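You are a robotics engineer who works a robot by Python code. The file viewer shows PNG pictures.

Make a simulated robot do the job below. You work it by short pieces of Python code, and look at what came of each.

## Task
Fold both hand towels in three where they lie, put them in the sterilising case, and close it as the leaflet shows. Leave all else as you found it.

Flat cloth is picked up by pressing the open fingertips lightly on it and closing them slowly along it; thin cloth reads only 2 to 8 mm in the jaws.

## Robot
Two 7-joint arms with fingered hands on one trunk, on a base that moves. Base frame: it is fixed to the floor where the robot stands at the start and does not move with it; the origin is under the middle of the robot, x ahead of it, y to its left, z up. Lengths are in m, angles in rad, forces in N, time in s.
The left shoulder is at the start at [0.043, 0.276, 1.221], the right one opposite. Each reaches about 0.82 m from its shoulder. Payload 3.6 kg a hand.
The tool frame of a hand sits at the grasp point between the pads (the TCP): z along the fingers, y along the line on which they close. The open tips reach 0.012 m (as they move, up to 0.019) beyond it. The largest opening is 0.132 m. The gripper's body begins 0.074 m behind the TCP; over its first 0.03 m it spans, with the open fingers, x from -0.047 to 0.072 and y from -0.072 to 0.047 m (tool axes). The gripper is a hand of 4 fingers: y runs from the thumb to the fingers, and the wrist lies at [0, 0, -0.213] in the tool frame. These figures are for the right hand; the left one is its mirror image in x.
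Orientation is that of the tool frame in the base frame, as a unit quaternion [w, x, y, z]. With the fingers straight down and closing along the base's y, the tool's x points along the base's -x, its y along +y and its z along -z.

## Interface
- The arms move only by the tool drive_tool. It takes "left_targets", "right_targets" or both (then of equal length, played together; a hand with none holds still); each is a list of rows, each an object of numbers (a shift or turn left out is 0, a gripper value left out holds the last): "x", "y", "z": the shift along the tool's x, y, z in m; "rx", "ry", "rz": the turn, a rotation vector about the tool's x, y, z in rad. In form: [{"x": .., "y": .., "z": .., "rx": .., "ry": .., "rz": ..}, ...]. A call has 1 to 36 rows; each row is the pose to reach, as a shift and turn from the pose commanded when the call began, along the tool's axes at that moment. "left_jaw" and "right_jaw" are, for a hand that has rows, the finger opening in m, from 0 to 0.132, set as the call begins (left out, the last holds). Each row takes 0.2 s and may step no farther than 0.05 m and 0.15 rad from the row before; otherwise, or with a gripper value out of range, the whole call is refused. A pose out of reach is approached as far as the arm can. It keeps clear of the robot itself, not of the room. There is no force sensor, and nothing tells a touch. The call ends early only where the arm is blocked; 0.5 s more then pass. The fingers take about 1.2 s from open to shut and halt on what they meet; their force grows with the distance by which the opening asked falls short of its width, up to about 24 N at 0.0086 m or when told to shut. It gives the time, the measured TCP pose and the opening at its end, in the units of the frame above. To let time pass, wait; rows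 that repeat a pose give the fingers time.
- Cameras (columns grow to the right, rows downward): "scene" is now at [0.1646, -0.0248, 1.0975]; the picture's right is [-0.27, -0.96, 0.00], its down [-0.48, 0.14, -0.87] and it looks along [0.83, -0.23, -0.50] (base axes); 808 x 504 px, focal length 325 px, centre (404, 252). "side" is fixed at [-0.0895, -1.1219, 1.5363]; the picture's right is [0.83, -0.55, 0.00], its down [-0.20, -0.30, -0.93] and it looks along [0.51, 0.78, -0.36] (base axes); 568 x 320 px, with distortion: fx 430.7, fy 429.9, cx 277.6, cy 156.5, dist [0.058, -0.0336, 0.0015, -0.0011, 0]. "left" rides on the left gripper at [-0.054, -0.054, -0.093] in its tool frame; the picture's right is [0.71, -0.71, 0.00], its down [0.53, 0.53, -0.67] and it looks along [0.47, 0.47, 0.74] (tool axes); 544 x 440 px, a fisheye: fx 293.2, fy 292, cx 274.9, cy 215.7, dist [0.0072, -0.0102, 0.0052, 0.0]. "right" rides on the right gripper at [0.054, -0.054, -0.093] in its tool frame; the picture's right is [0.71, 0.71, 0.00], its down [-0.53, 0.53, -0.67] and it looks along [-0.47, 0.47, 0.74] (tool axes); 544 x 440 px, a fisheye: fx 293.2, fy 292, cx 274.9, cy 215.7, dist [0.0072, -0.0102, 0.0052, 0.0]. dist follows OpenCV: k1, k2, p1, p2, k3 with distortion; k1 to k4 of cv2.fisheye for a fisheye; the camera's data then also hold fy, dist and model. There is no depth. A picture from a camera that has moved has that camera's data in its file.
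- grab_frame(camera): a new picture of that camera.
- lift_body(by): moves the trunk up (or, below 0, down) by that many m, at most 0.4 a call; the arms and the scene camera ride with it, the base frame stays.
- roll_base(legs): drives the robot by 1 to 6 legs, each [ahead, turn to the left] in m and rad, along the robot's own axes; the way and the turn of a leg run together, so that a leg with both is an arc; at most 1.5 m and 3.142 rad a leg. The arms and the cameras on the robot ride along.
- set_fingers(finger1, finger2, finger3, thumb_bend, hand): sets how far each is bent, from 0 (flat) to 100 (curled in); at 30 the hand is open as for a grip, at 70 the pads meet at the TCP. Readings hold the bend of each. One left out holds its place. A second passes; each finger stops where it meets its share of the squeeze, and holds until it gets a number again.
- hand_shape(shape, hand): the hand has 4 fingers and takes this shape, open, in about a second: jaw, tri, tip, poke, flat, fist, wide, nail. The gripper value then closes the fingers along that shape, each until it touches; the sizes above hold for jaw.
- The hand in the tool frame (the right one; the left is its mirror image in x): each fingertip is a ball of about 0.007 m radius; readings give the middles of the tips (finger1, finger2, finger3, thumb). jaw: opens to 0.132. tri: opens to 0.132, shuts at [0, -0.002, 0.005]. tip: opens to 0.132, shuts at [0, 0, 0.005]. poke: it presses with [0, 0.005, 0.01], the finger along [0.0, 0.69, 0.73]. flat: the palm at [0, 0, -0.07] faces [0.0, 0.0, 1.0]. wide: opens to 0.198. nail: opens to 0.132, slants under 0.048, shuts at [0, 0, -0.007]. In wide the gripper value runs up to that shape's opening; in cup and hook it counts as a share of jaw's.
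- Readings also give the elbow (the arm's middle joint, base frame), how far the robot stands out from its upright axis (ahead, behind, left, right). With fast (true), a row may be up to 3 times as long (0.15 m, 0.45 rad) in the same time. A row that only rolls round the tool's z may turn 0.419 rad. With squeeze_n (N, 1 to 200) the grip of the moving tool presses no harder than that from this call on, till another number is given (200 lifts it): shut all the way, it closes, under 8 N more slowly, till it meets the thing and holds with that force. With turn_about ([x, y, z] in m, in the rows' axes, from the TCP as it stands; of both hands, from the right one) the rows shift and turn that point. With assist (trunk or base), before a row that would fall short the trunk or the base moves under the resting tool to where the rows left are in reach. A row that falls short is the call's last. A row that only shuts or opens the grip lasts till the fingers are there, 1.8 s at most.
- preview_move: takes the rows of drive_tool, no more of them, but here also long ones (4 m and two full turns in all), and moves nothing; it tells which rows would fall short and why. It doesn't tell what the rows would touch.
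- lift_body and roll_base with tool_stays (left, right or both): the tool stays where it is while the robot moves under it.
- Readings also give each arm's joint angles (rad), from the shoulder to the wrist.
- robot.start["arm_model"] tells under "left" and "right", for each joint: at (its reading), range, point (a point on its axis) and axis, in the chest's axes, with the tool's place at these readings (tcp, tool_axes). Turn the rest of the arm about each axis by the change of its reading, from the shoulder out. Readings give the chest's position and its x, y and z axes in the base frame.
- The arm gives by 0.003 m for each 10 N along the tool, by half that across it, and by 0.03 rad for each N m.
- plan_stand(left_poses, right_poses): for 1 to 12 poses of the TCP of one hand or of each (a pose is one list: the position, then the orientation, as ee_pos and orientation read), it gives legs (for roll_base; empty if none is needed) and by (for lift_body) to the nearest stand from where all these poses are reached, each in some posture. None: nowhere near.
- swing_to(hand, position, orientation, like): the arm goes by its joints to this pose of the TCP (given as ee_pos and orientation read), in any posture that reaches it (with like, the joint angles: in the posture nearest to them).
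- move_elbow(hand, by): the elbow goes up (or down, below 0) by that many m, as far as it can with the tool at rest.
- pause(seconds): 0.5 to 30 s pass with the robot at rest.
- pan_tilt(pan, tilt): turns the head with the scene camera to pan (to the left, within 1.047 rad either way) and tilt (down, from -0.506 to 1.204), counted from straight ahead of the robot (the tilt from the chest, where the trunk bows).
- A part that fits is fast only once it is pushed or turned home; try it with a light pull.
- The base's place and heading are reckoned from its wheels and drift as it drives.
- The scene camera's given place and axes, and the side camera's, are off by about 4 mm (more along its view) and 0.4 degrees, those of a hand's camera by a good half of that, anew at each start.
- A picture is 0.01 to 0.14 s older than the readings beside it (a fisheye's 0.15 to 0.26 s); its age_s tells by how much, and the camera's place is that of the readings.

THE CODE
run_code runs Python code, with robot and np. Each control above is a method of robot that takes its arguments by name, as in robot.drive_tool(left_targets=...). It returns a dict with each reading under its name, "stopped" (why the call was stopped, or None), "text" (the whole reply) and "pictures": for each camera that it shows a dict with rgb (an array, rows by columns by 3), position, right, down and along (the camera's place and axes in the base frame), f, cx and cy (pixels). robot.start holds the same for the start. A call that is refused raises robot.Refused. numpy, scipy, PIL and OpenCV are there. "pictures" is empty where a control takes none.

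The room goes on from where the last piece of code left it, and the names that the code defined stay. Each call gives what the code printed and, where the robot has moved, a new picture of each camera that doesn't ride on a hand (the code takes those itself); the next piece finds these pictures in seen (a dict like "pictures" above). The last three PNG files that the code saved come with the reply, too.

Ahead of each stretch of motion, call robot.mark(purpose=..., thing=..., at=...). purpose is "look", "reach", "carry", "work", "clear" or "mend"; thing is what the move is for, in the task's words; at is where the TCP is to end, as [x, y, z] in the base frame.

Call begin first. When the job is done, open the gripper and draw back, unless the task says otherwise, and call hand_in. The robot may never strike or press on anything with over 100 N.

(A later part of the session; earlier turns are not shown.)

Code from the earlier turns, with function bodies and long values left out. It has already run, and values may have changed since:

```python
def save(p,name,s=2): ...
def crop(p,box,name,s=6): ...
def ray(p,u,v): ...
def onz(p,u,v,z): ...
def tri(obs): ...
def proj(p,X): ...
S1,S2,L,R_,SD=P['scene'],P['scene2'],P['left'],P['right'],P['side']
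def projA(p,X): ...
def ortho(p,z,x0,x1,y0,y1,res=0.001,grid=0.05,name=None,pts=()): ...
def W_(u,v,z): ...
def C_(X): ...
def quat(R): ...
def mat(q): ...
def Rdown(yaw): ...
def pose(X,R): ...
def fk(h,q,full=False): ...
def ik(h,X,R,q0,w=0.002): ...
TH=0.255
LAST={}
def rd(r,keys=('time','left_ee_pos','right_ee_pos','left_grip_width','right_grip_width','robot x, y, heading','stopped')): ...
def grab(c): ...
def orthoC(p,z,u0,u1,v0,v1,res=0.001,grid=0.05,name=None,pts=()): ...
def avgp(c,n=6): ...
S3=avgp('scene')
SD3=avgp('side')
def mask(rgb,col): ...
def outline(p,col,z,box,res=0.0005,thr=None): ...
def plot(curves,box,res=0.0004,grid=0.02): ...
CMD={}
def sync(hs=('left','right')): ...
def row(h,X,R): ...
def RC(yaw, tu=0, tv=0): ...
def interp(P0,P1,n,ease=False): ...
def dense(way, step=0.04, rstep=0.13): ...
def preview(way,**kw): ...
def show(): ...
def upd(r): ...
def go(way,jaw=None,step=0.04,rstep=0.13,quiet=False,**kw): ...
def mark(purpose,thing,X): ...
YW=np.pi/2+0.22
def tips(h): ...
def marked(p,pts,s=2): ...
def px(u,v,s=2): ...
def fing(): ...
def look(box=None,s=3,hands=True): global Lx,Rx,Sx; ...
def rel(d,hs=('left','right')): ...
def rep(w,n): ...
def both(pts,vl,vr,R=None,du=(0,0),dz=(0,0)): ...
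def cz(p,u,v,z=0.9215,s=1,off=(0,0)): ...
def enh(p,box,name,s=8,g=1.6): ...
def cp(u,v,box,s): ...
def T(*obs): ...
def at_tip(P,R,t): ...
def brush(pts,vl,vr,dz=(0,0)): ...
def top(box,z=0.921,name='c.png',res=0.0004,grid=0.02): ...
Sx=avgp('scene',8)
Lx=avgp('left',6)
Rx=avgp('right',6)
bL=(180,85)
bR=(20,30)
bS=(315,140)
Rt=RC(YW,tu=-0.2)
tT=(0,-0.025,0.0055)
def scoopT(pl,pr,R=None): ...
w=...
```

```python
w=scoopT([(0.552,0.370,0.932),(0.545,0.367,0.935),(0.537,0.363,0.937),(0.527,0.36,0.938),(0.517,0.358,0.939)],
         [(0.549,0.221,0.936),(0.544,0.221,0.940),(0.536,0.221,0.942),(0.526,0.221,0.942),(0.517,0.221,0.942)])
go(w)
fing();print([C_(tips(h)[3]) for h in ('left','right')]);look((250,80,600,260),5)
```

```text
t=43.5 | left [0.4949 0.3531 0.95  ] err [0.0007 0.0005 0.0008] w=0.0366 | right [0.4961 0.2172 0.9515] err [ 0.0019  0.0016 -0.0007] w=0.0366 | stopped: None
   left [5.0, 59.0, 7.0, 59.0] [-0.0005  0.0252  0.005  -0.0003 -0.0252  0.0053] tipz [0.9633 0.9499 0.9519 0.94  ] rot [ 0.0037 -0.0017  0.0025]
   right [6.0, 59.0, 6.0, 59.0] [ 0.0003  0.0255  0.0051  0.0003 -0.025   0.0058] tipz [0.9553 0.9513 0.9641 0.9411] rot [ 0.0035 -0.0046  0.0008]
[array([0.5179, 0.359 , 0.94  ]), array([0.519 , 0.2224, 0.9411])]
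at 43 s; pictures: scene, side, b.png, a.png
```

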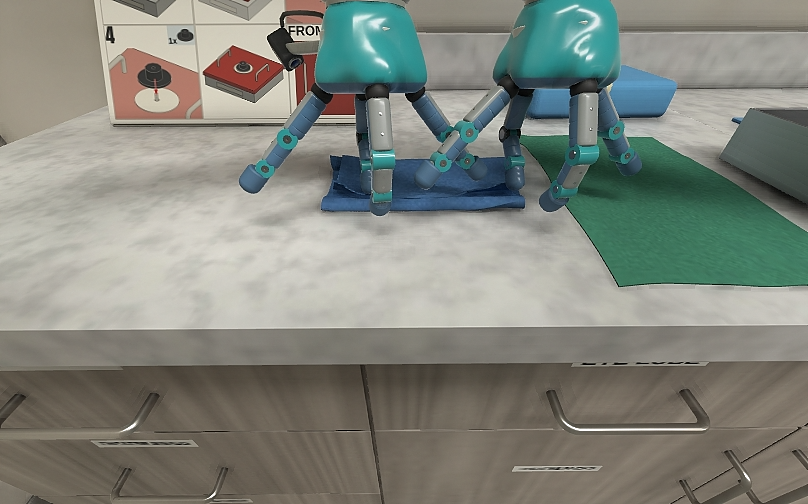

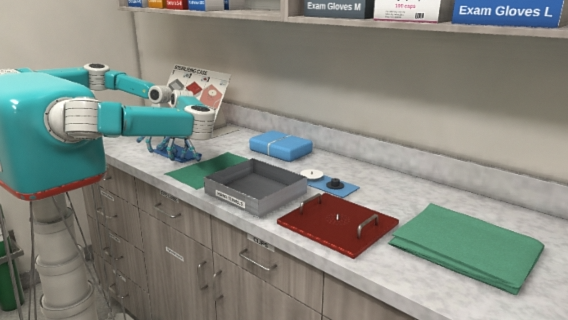

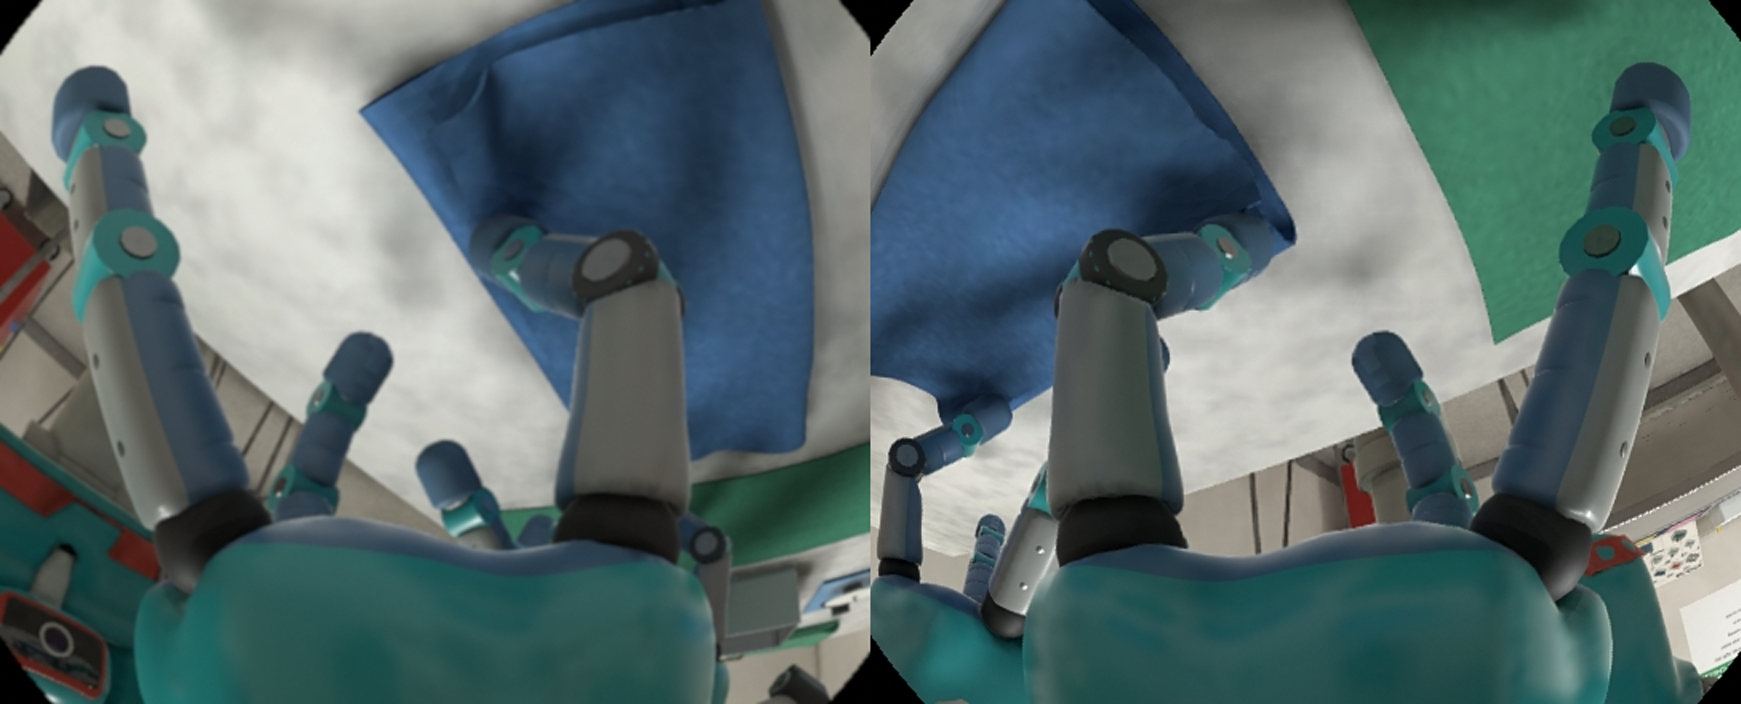

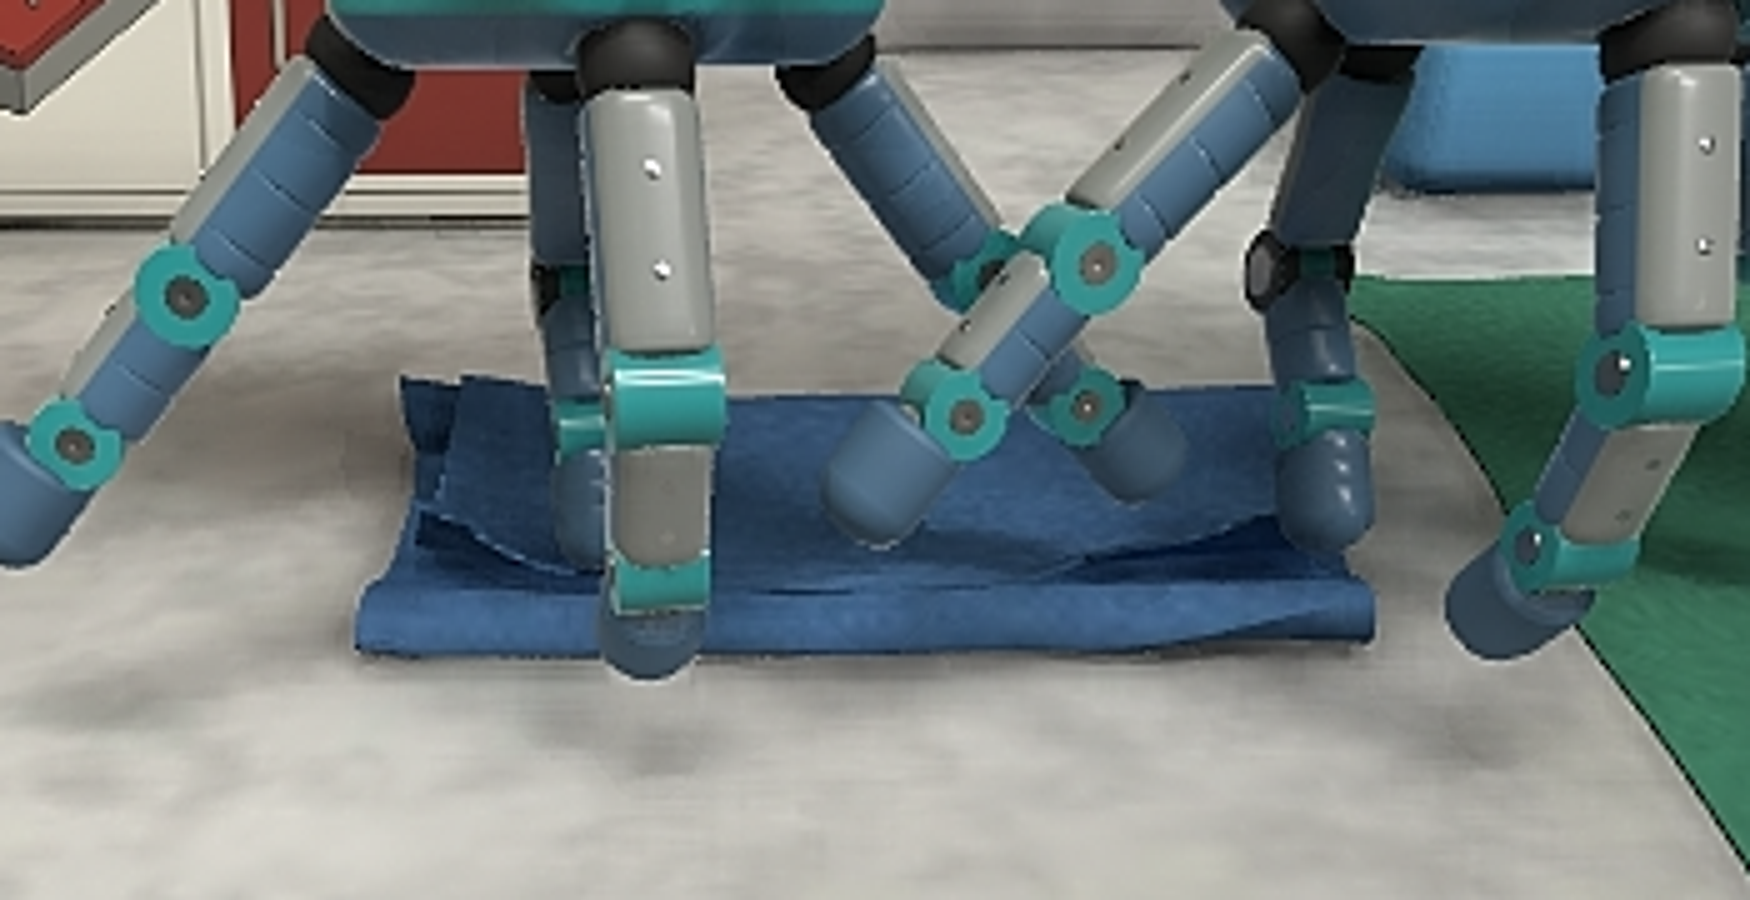

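```python
Sx=avgp('scene',8);Lx=avgp('left',6);Rx=avgp('right',6)
enh(Sx,(315,140,540,215),'a.png',8,2.0)
enh(Lx,(200,0,420,200),'b.png',5,2.0)
enh(Rx,(100,0,300,220),'c.png',5,2.0)
```

```text
at 43 s; pictures: a.png, b.png, c.png
```

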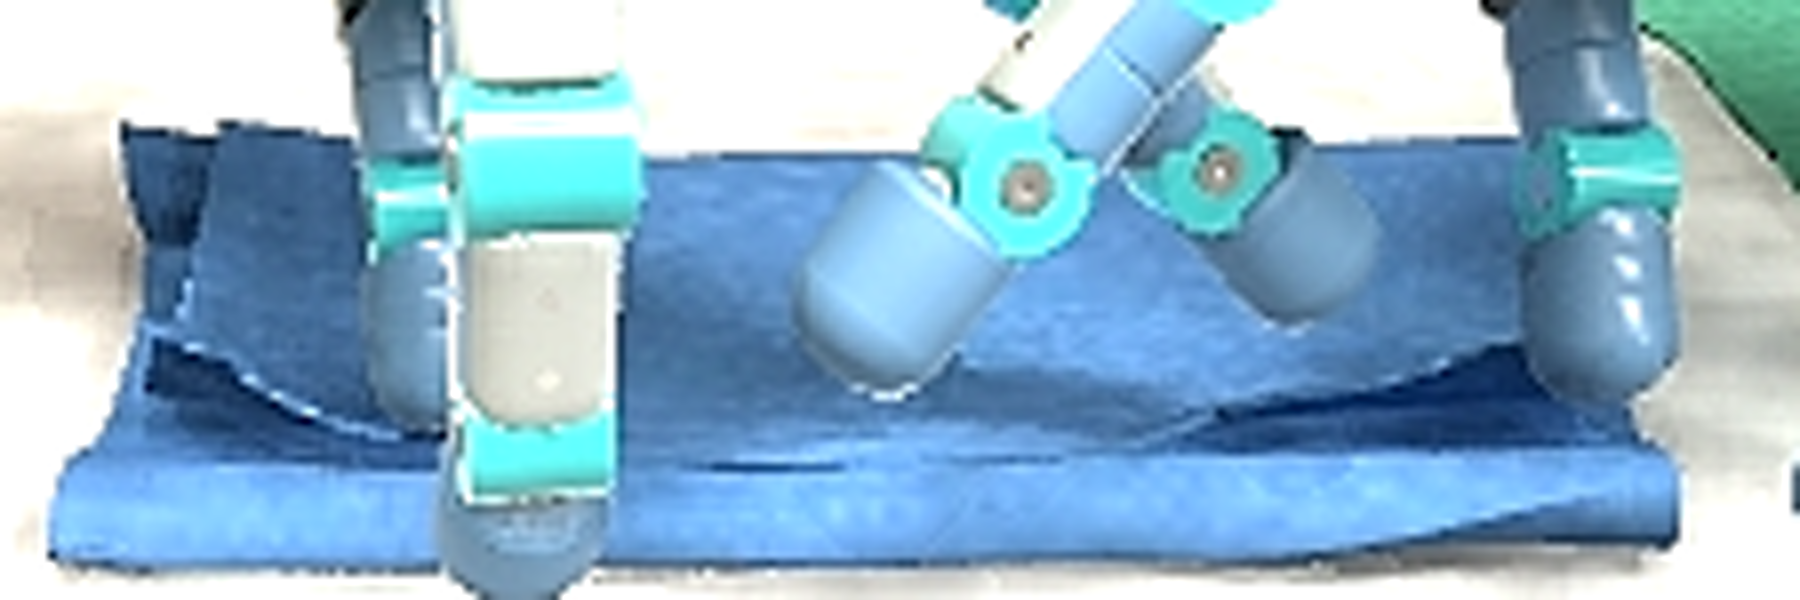

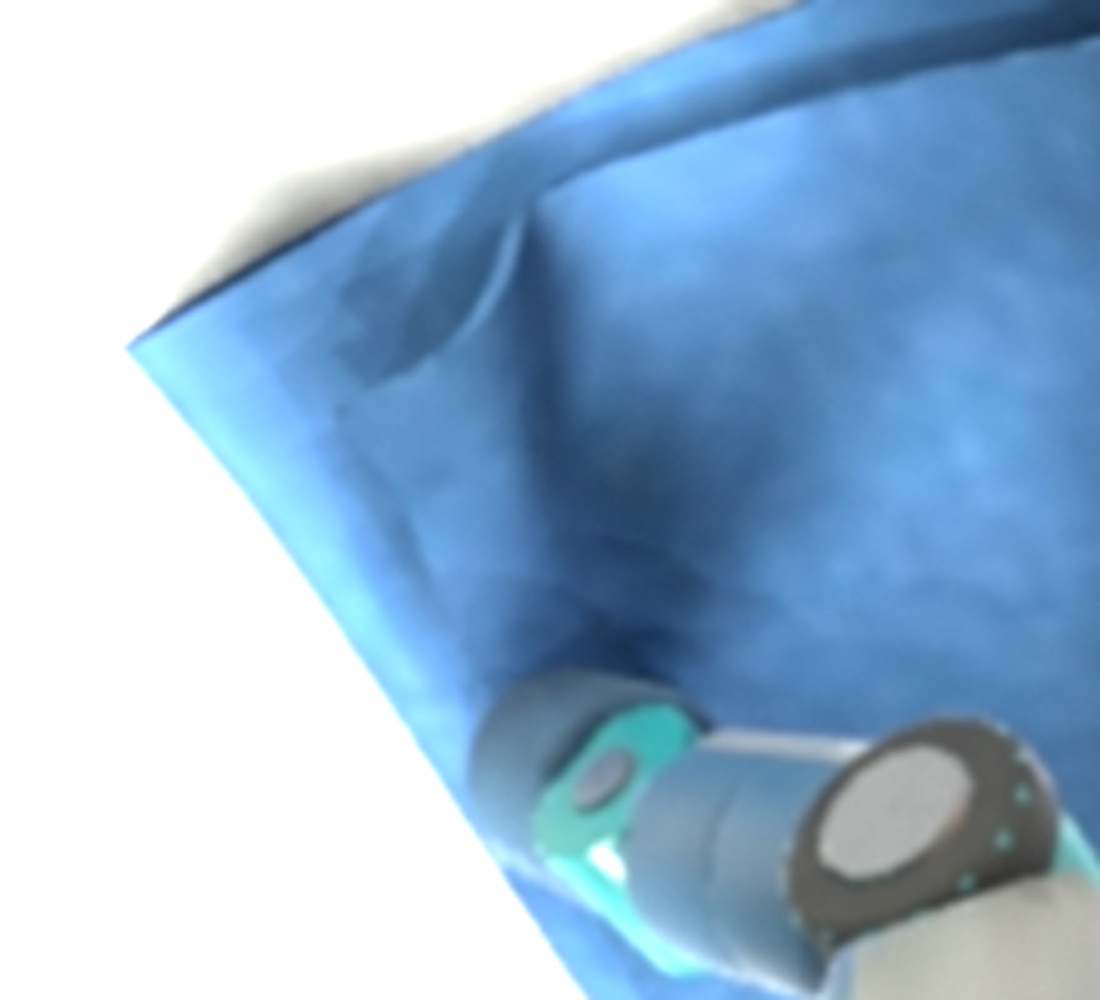

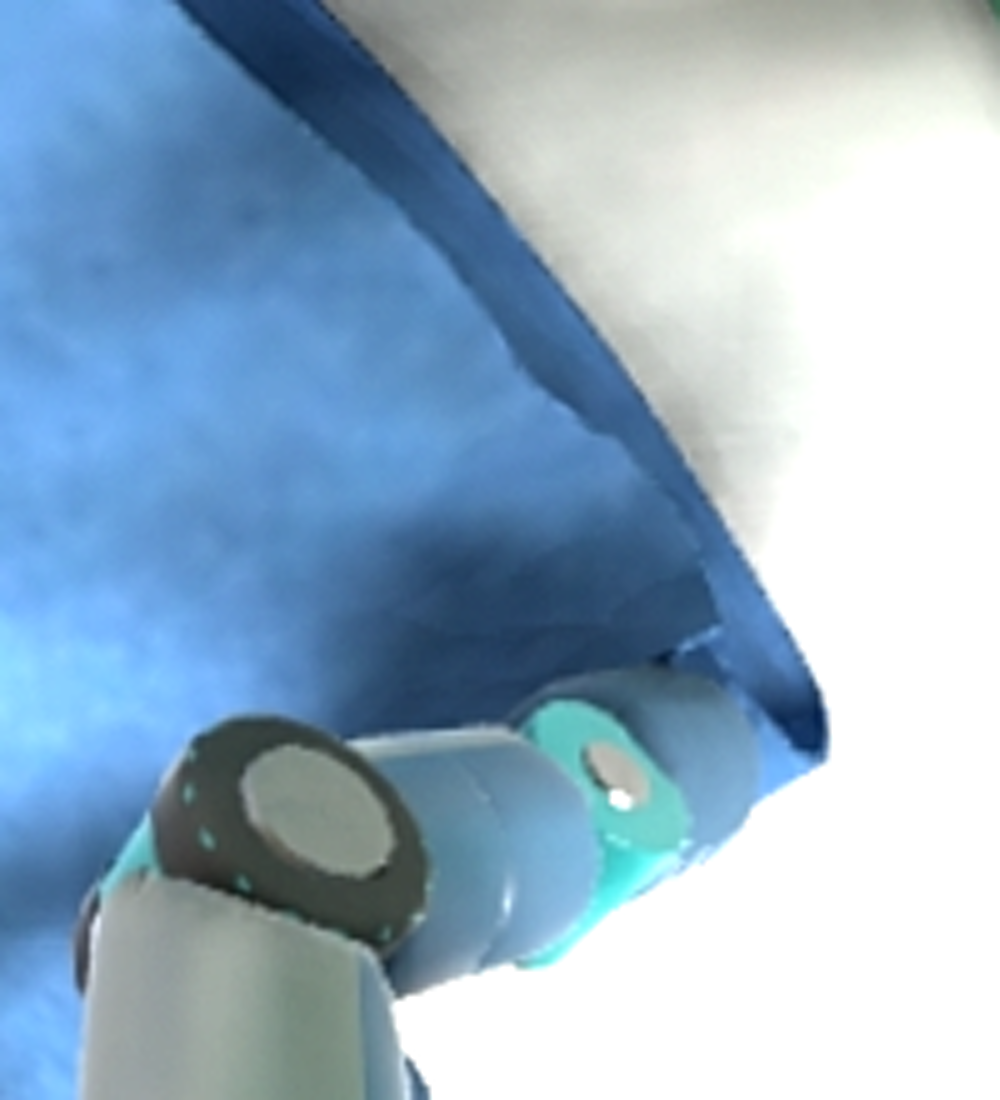

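```python
print('gap',T((S2,312,389),(S3,372,429)),'handle',T((S2,386,418),(S3,560,426)))
bx=np.array(LAST['robot x, y, heading']);b=C_([bx[0],bx[1],0]);print(b)
du,dv=b[0]-0.10,b[1]-0.142
def sh(u,v,z): return W_(u+du,v+dv,z)
for u in (0.42,0.665,0.68):
    preview({'left':[(sh(0.45,0.16,1.0),RC(YW)),(sh(u,0.157,0.93),RC(YW))],'right':[(sh(0.45,0,1.0),RC(YW)),(sh(u,-0.005,0.93),RC(YW))]})
for tv in (0,0.1):
    preview({'left':[(sh(0.45,0.55,1.05),RC(YW))]*2,'right':[(sh(0.5,0.2,1.0),RC(np.pi/2)),(sh(0.555,0.31,0.93),RC(np.pi/2,tv=tv))]})
```

```text
gap (array([0.3832, 0.3608, 0.7218]), [0.0008, 0.0008]) handle (array([0.3537, 0.1957, 0.7986]), [0.0018, 0.0018])
[0.0687 0.3311 0.    ]
every row is in reach
left fingertips at the last pose, as now bent (base frame): [[0.245, 0.518, 0.939], [0.267, 0.421, 0.925], [0.332, 0.349, 0.937], [0.311, 0.444, 0.925]]
right fingertips at the last pose, as now bent (base frame): [[0.374, 0.193, 0.937], [0.308, 0.266, 0.924], [0.287, 0.362, 0.938], [0.353, 0.289, 0.924]]
every row is in reach
left fingertips at the last pose, as now bent (base frame): [[0.482, 0.58, 0.94], [0.504, 0.483, 0.925], [0.569, 0.411, 0.937], [0.548, 0.506, 0.926]]
right fingertips at the last pose, as now bent (base frame): [[0.611, 0.255, 0.937], [0.545, 0.328, 0.924], [0.523, 0.425, 0.938], [0.59, 0.351, 0.924]]
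every row is in reach
left fingertips at the last pose, as now bent (base frame): [[0.497, 0.584, 0.94], [0.519, 0.487, 0.925], [0.584, 0.415, 0.937], [0.563, 0.51, 0.926]]
right fingertips at the last pose, as now bent (base frame): [[0.626, 0.259, 0.938], [0.56, 0.332, 0.924], [0.538, 0.429, 0.938], [0.604, 0.355, 0.924]]
right hand would fall short: row 2 (row 2: the arm would meet the robot's body; short by 0.062 m and 0.0 rad; no clear posture reaches the last pose from here; it does with the tool turned by [0.454, -0.262, 0.0] rad about the base axes; with assist the robot looks for a place from which the rows are in reach)
left fingertips at the last pose, as now bent (base frame): [[0.175, 0.905, 1.06], [0.197, 0.808, 1.046], [0.262, 0.736, 1.058], [0.241, 0.831, 1.046]]
right fingertips at the last pose, as now bent (base frame): [[0.405, 0.524, 0.937], [0.357, 0.61, 0.924], [0.357, 0.709, 0.938], [0.405, 0.622, 0.924]]
right hand would fall short: row 2 (row 2: the arm would meet the robot's body; short by 0.047 m and 0.035 rad; no clear posture reaches the last pose from here; it does with the base 0.1 m ahead and 0.0 to the left and the trunk moved by -0.3; it does with the tool turned by [0.454, -0.262, -0.035] rad about the base axes; with assist the robot looks for a place from which the rows are in reach)
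left fingertips at the last pose, as now bent (base frame): [[0.175, 0.905, 1.06], [0.197, 0.808, 1.046], [0.262, 0.736, 1.058], [0.241, 0.831, 1.046]]
right fingertips at the last pose, as now bent (base frame): [[0.405, 0.524, 0.928], [0.357, 0.61, 0.924], [0.357, 0.708, 0.948], [0.405, 0.623, 0.924]]
at 43 s; pictures: scene, side
```

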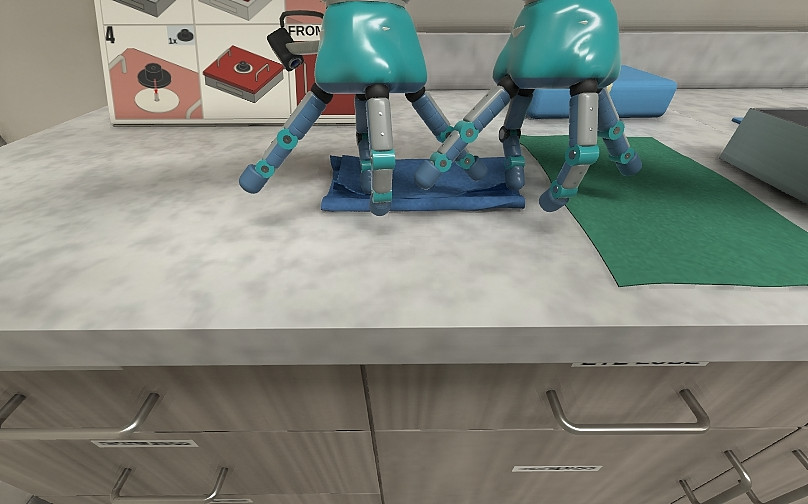

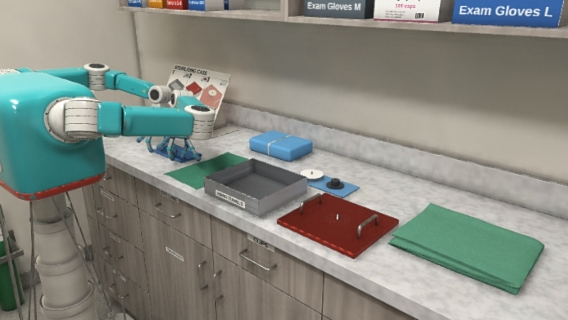

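```python
def Brel(x,y,z):
    bx=LAST['robot x, y, heading'];c,s=np.cos(bx[2]),np.sin(bx[2]);return np.array([bx[0]+c*x-s*y,bx[1]+s*x+c*y,z])
def pv(way,**kw):
    r=robot.preview_move(**{h+'_targets':[row(h,*p) for p in way[h]] for h in way},**kw);return ' / '.join(l[:170] for l in r['text'].split('\n') if 'fingertips' not in l)
for x,y in [(0.46,0.10),(0.46,0.12),(0.46,0.14),(0.49,0.085),(0.48,0.11),(0.50,0.10)]:
    print(x,y,pv({'left':[(Brel(0.35,0.42,1.05),RC(YW))]*2,'right':[(Brel(0.45,0.0,1.0),RC(np.pi/2)),(Brel(x,y,0.93),RC(np.pi/2,tv=0.06))]}))
```

```text
0.46 0.1 every row is in reach
0.46 0.12 every row is in reach
0.46 0.14 right hand would fall short: row 2 (row 2: the arm would meet the robot's body; short by 0.022 m and 0.0 rad; no clear posture reaches the last pose from here; it does wi
0.49 0.085 every row is in reach
0.48 0.11 every row is in reach
0.5 0.1 right hand would fall short: row 2 (row 2: the arm would meet the robot's body; short by 0.006 m and 0.0 rad; no clear posture reaches the last pose from here; it does wi
at 43 s; pictures: scene, side
```

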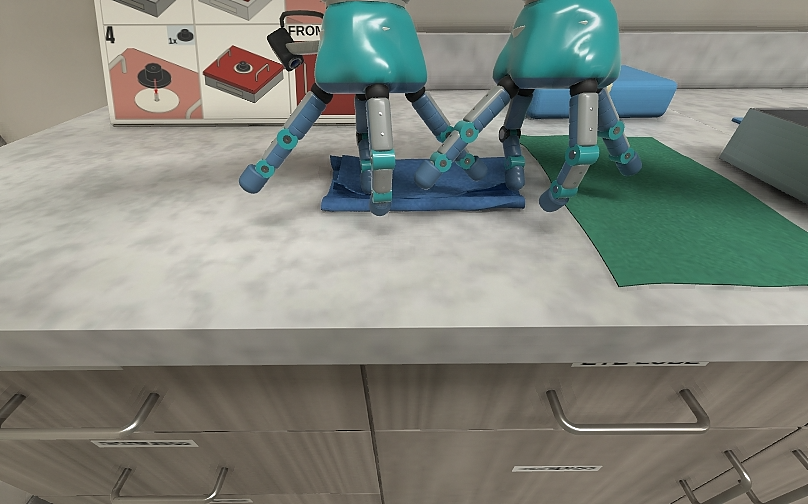

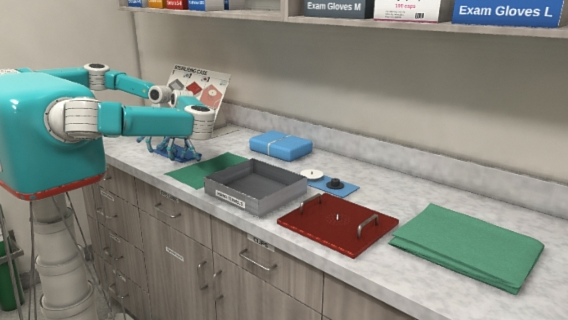

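```python
mark('clear','blue hand towel',Brel(0.35,0.01,1.03))
w={'left':[(CMD['left'][0]+W_(-0.005,0,0.035),RC(YW,tu=-0.1)),(Brel(0.35,0.01,1.03),RC(YW))],'right':[(CMD['right'][0]+W_(-0.005,0,0.035),RC(YW,tu=-0.1)),(Brel(0.35,-0.155,1.03),RC(YW))]}
print(pv(w))
go(w,jaw=0.03)
Sb=avgp('scene',4);crop(Sb,(250,110,600,260),'a.png',5)
def simlegs(legs):
    bx=LAST['robot x, y, heading'];p=C_([bx[0],bx[1],0])[:2];a=bx[2]-TH;mx=-1;mn=1
    for s,t in legs:
        for i in range(50):
            a+=t/100;p=p+s/50*np.array([np.cos(a),np.sin(a)]);a+=t/100
            e=0.25*abs(np.cos(a))+0.225*abs(np.sin(a));mx=max(mx,p[0]+e);mn=min(mn,p[0]-e)
    return p,a,mx,mn
legs=[[-0.21,-1.24],[0.2,0],[0.157,1.21]]
print(simlegs(legs))
```

```text
every row is in reach
t=44.7 | left [0.4179 0.3379 1.0296] err [-0.001   0.0004 -0.0004] w=0.0285 | right [0.4188 0.1716 1.0296] err [ 0.0017 -0.001  -0.0004] w=0.0283 | stopped: None
(array([0.0907, 0.1685]), -0.03999999999999848, np.float64(0.3634242995119492), np.float64(-0.3964952979956154))
at 45 s; pictures: scene, side, a.png
```

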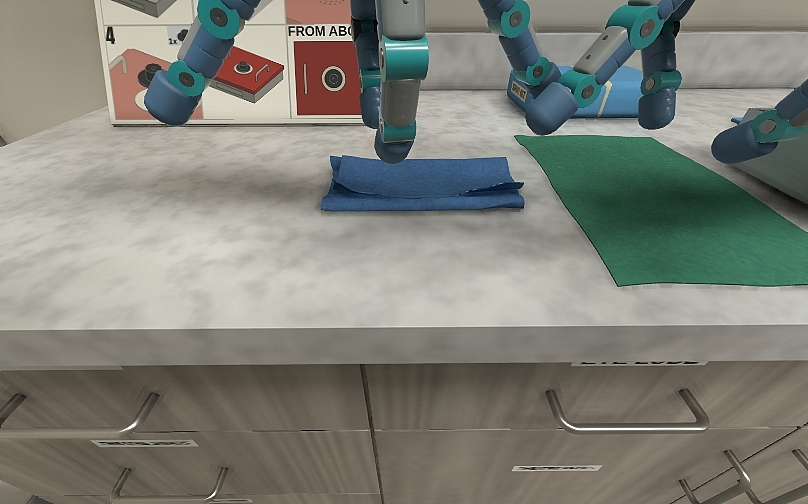

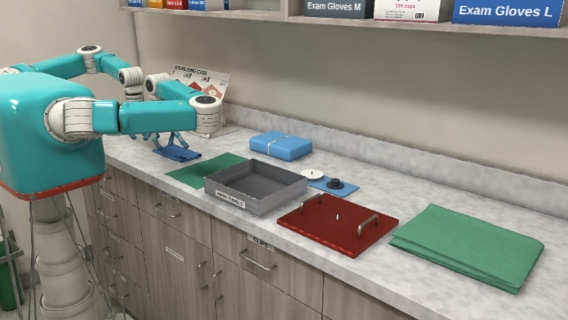

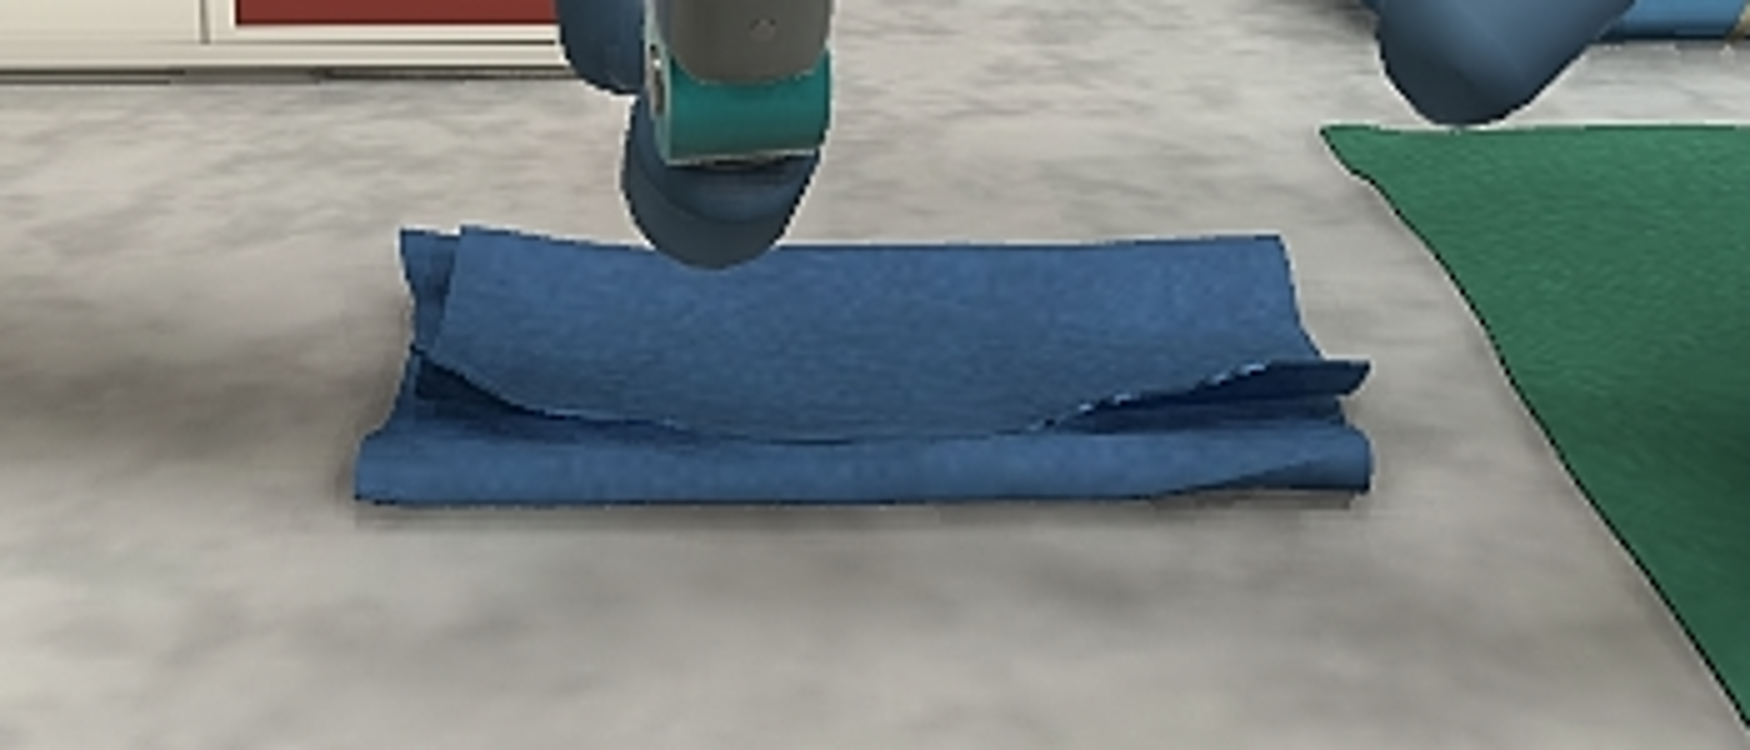

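```python
mark('reach','green hand towel',W_(0.44,0.16,1.03))
r=upd(robot.roll_base(legs=legs));print(r['stopped'],r['time'])
bx=LAST['robot x, y, heading'];print(C_([bx[0],bx[1],0]),bx[2]-TH)
sync()
Sx=avgp('scene',4);Lx=avgp('left',3);Rx=avgp('right',3)
orthoC(Sx,0.921,0.33,0.85,-0.35,0.45,res=0.0007,name='a.png')
top((0.34,0.76,-0.14,0.26),res=0.0005)
```

```text
None 52.7
[0.0889 0.1444 0.    ] -0.047000000000000014
at 53 s; pictures: scene, side, a.png, c.png
```

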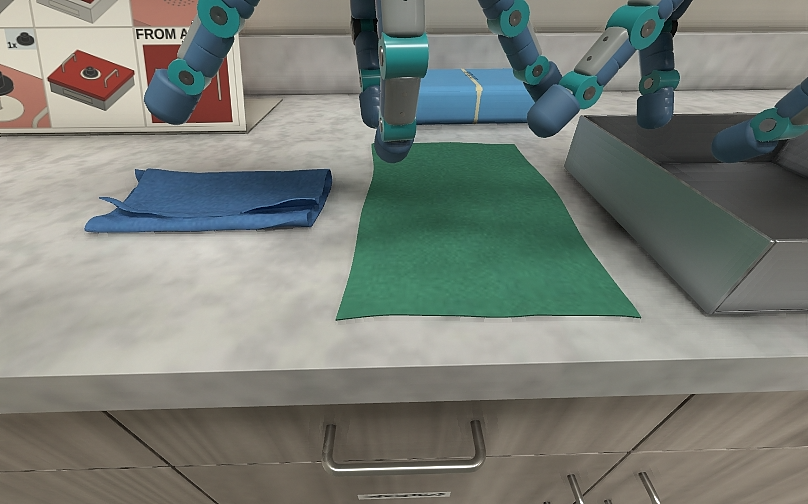

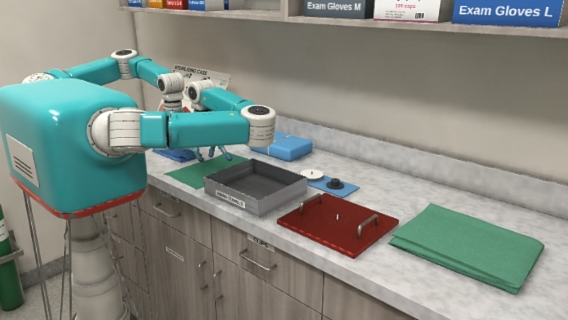

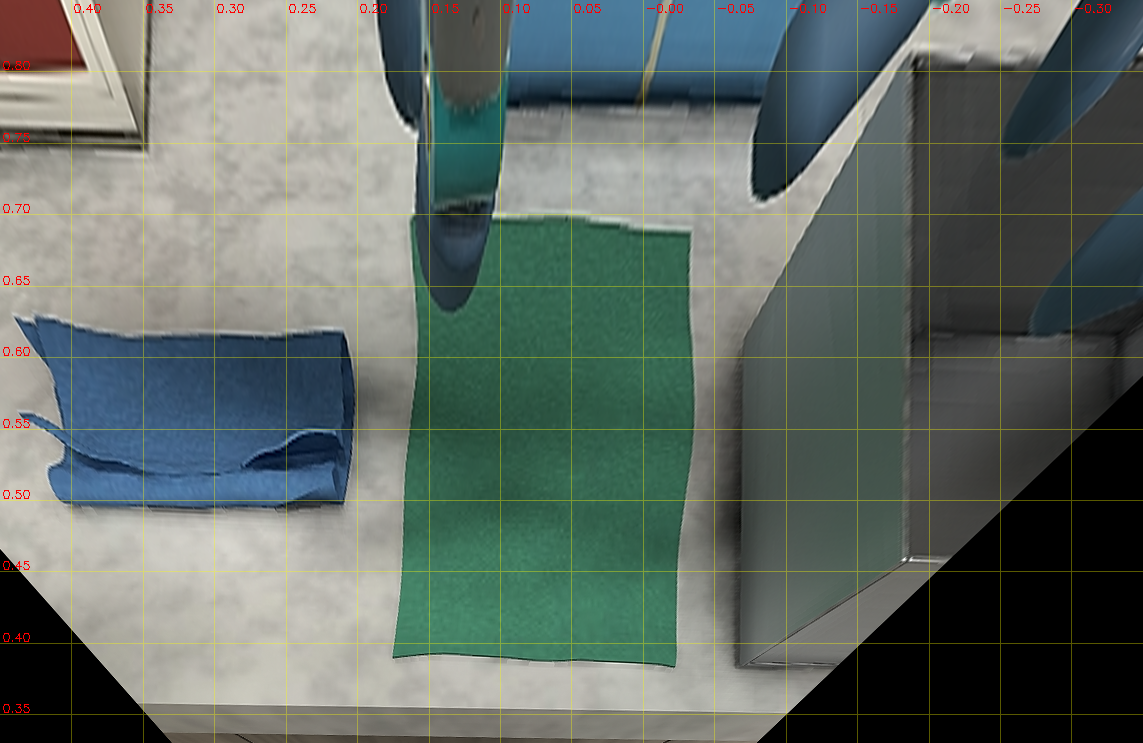

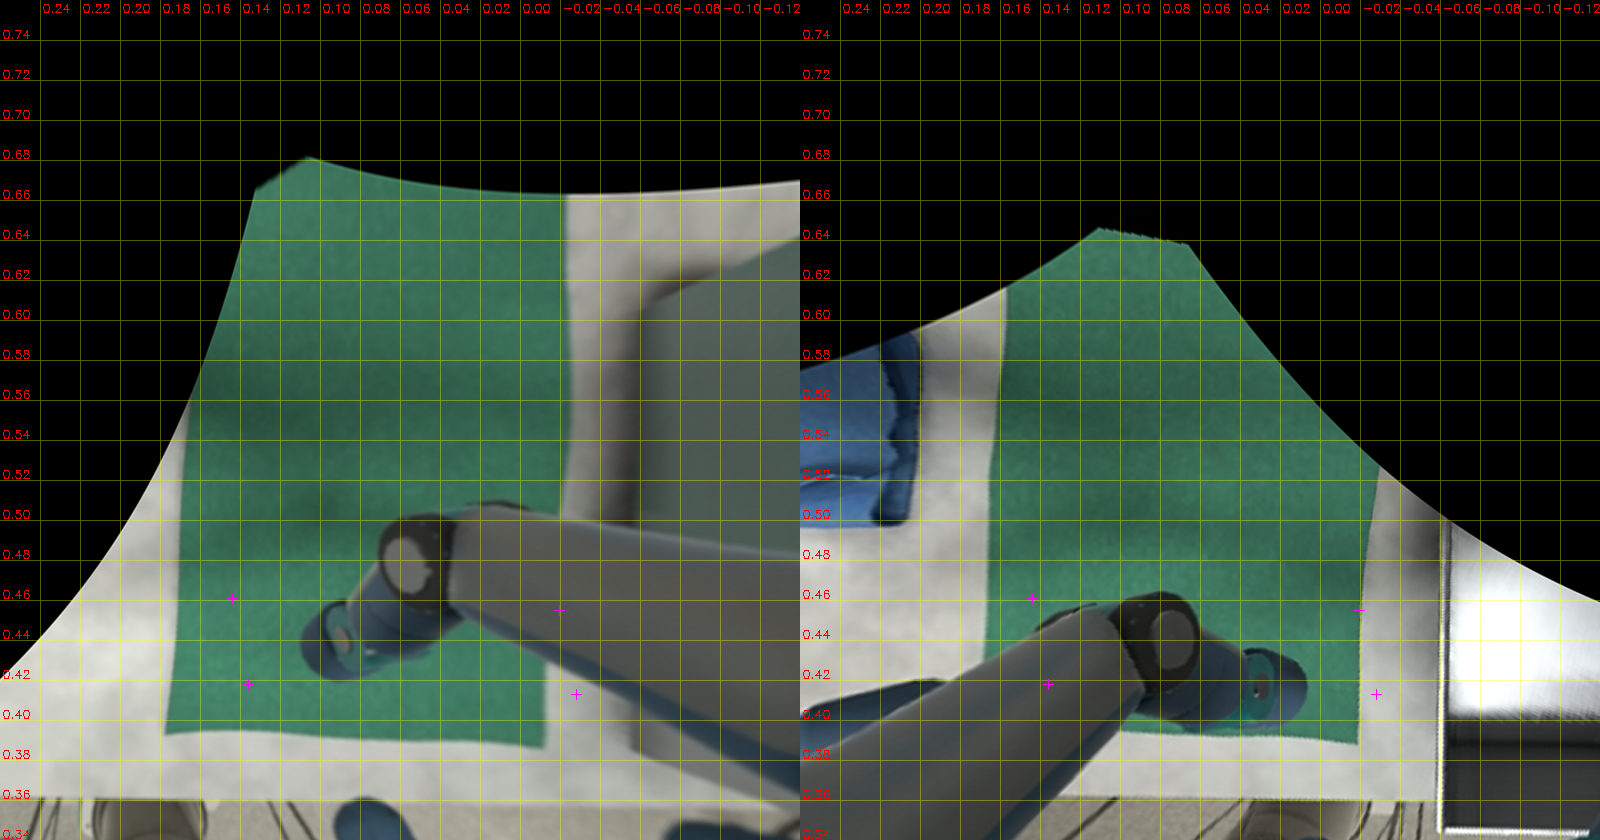

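```python
print('rim NL',T((Sx,775.5,241),(SD3,*cp(100,368,(190,125),7))),'rim FL',T((Sx,580,115.5),(SD3,*cp(438,232,(190,125),7))))
print([ (z,C_(onz(Sx,775.5,241,z))) for z in (0.985,0.99,0.995)],C_(onz(Sx,708,316,0.92)))
mark('reach','green hand towel, near corners',W_(0.418,0.16,0.95))
upd(robot.set_fingers(finger1=47,hand='right'));print(LAST['right_bend'],LAST['right_fingertips'])
RR=RC(YW,tv=-0.06)
w={'left':[(W_(0.42,0.16,0.985),RC(YW)),(W_(0.418,0.16,0.95),RC(YW))],'right':[(W_(0.42,0.014,1.012),RR),(W_(0.414,0.014,0.985),RR)]}
go(w)
print(LAST['right_bend'],LAST['right_fingertips'])
look((300,60,808,380),3)
```

```text
rim NL (array([ 0.3883, -0.0691,  0.9865]), [0.0071, 0.0071]) rim FL (array([ 0.6073, -0.0649,  0.9873]), [0.0061, 0.0061])
[(0.985, array([ 0.3788, -0.0608,  0.985 ])), (0.99, array([ 0.3726, -0.0511,  0.99  ])), (0.995, array([ 0.3664, -0.0413,  0.995 ]))] [ 0.3832 -0.0677  0.92  ]
[20.0, 61.0, 4.0, 61.0] [[0.0811, -0.0004, 0.0015], [0.0003, 0.0209, 0.0052], [-0.0969, 0.0001, -0.0095], [-0.0001, -0.022, 0.0061]]
t=55.7 | left [0.4175 0.1598 0.9486] err [-0.0005 -0.0002 -0.0014] w=0.0292 | right [0.4158 0.0127 0.9862] err [ 0.0018 -0.0013  0.0012] w=0.0693 | stopped: None
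[20.0, 61.0, 4.0, 61.0] [[0.0811, -0.0004, 0.0015], [0.0003, 0.0209, 0.0052], [-0.0969, 0.0001, -0.0095], [-0.0001, -0.022, 0.0061]]
at 56 s; pictures: scene, side, b.png, a.png
```

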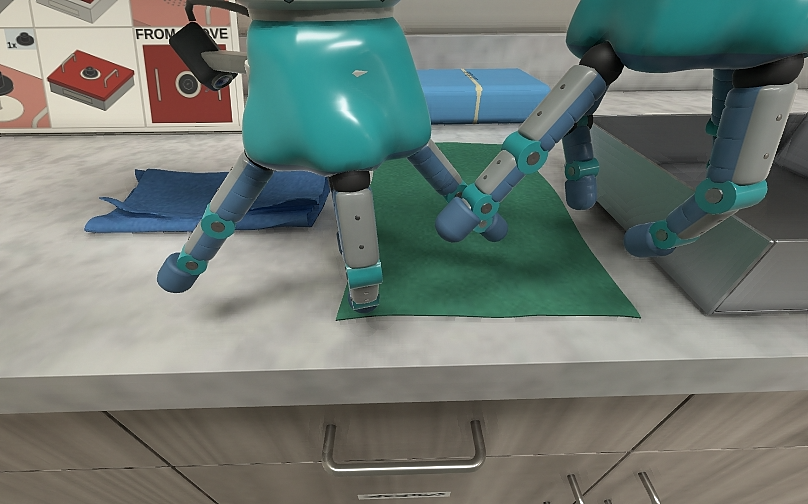

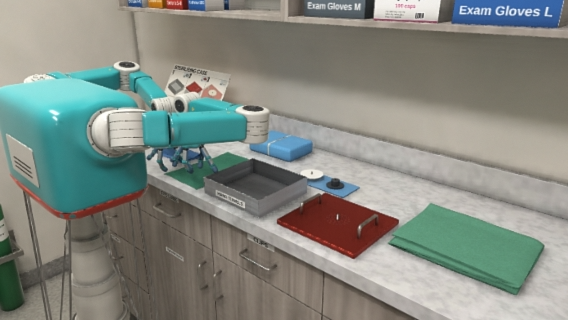

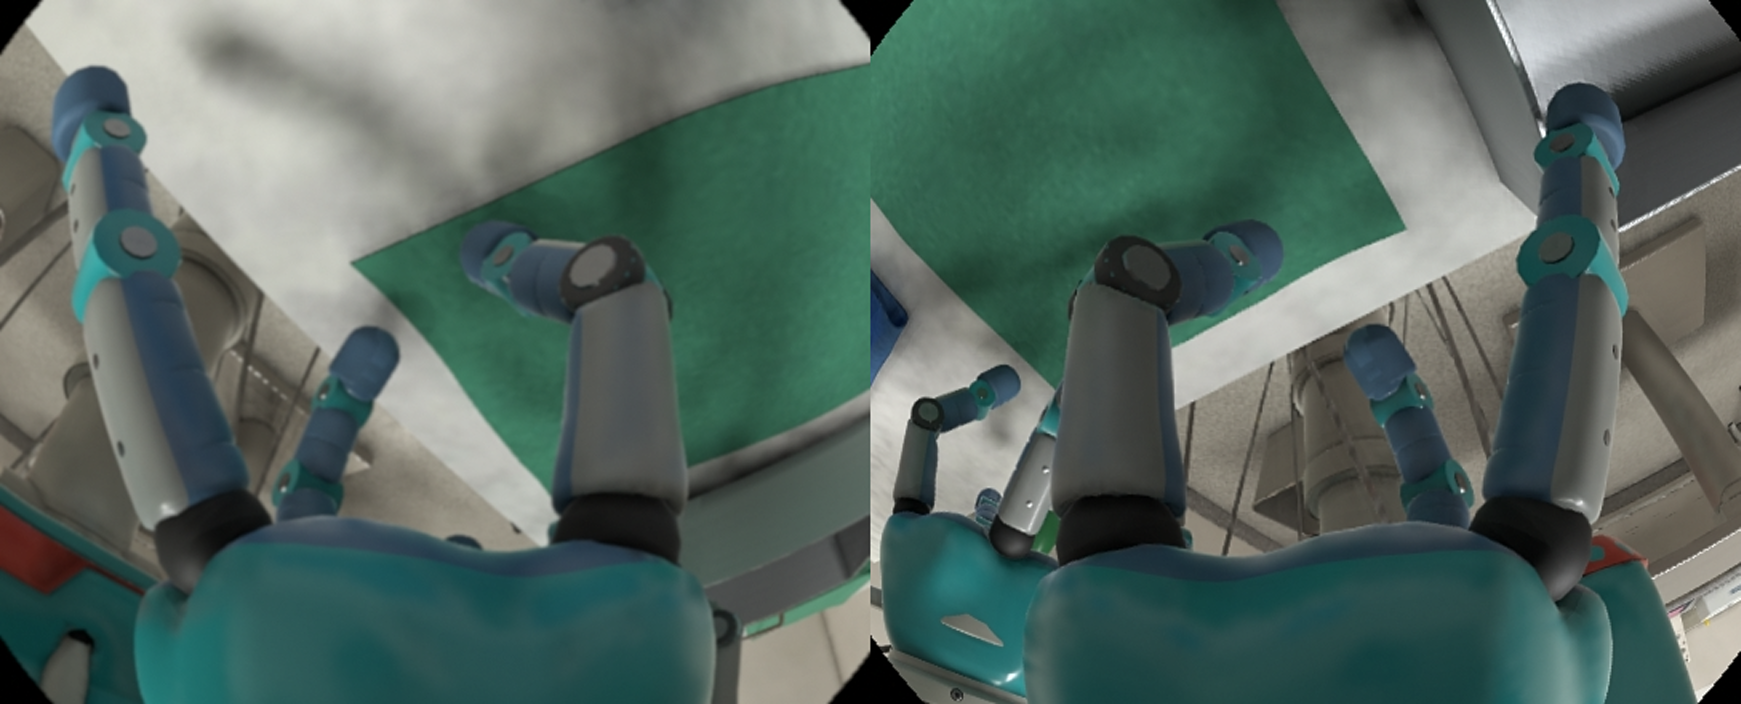

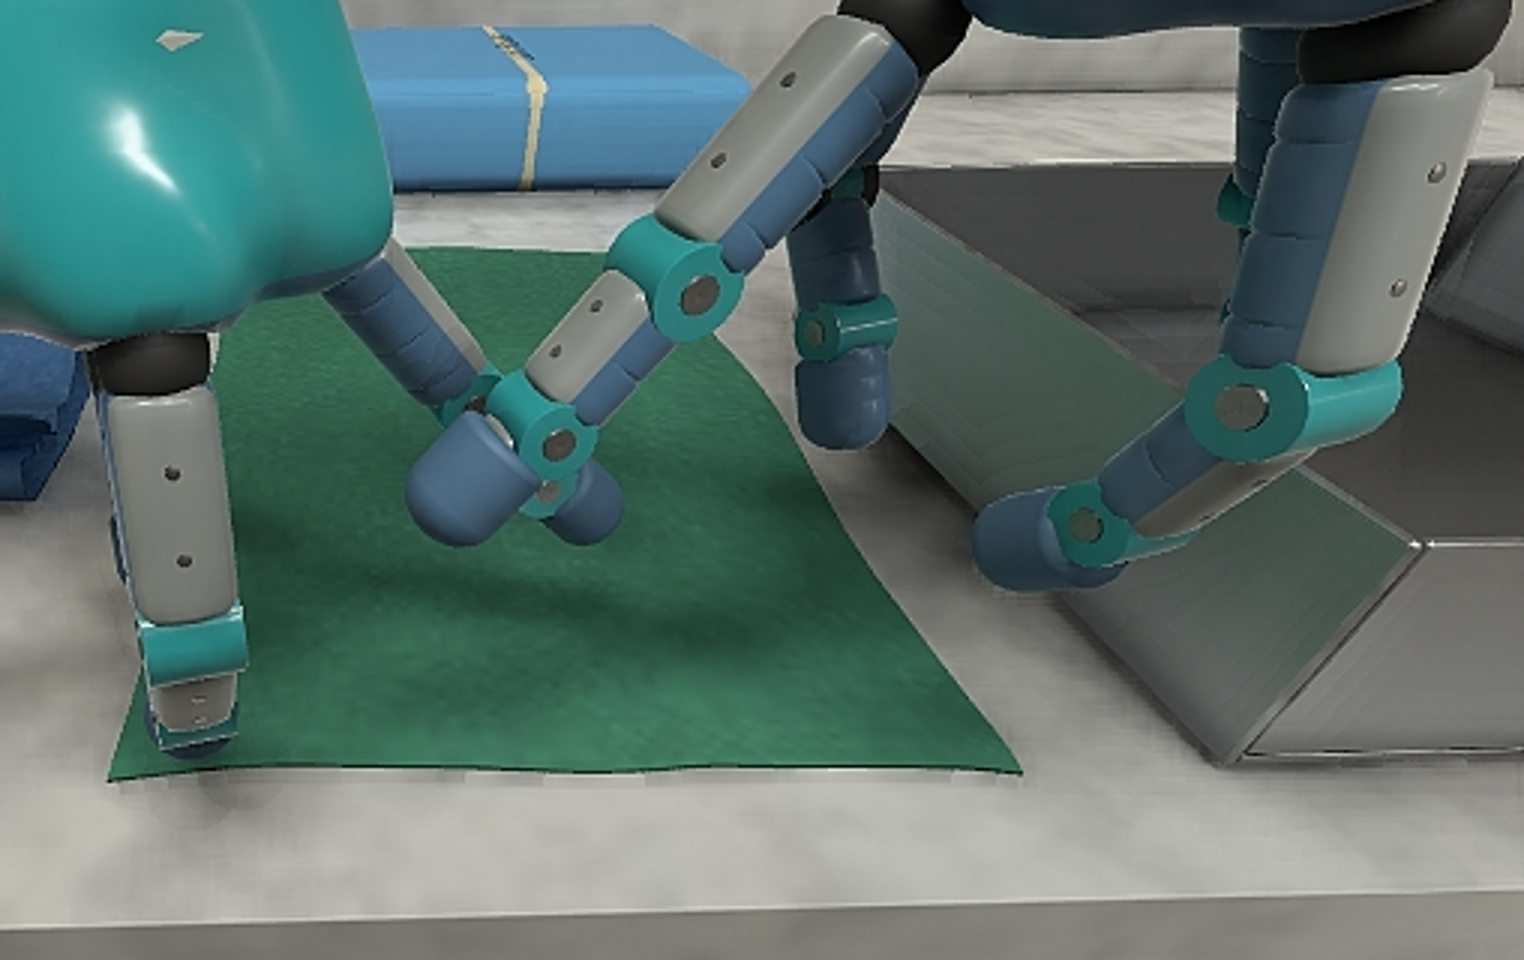

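```python
mark('mend','green hand towel: keep the spare finger clear of the case',W_(0.414,0.016,0.998))
go(rel((0,0.002,0.013),('right',)),squeeze_n=20)
r=upd(robot.set_fingers(finger1=47,hand='right'));print(LAST['right_bend'],LAST['right_fingertips'],r['stopped'],r['time']);print(r['text'][:600])
print([C_(t) for t in tips('right')])
look((300,60,808,380),3)
```

```text
t=56.4 | left [0.4176 0.1598 0.9488] err [-0.0004 -0.0002 -0.0012] w=0.0292 | right [0.4159 0.0155 0.9988] err [ 0.0019 -0.0005  0.0008] w=0.0653 | stopped: None
[38.0, 61.0, 4.0, 61.0] [[0.0585, -0.0002, 0.0077], [0.0003, 0.0209, 0.0052], [-0.0969, 0.0001, -0.0095], [-0.0001, -0.022, 0.0061]] None 57.7
time: 57.7
left_ee_pos: [0.3637, 0.2599, 0.9488]
left_orientation: [0.001, 0.852, -0.523, -0.001]
left_grip_width: 0.0292
left_shape: tip
left_bend: [5.0, 61.0, 8.0, 61.0]
left_fingertips: [[-0.0962, 0.0001, -0.009], [-0.0004, 0.0218, 0.0045], [0.0932, 0.0002, -0.006], [-0.0002, -0.022, 0.0058]]
left_joint angles: [1.567, 0.513, -1.494, 1.981, -1.616, 1.349, 2.039]
left_elbow: [0.3352, 0.5431, 1.2302]
right_ee_pos: [0.3984, 0.1201, 0.9986]
right_orientation: [0.022, 0.854, -0.52, 0.021]
right_grip_width: 0.0481
right_shape: fingers
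right_bend: [38.0, 61.0, 4.0, 61.0]
right_fingertips: [[0.0585
[array([ 0.4289, -0.0417,  0.9943]), array([0.3955, 0.0105, 0.9938]), array([0.3944, 0.1106, 1.0024]), array([0.4372, 0.0203, 0.9922])]
at 58 s; pictures: scene, side, b.png, a.png
```

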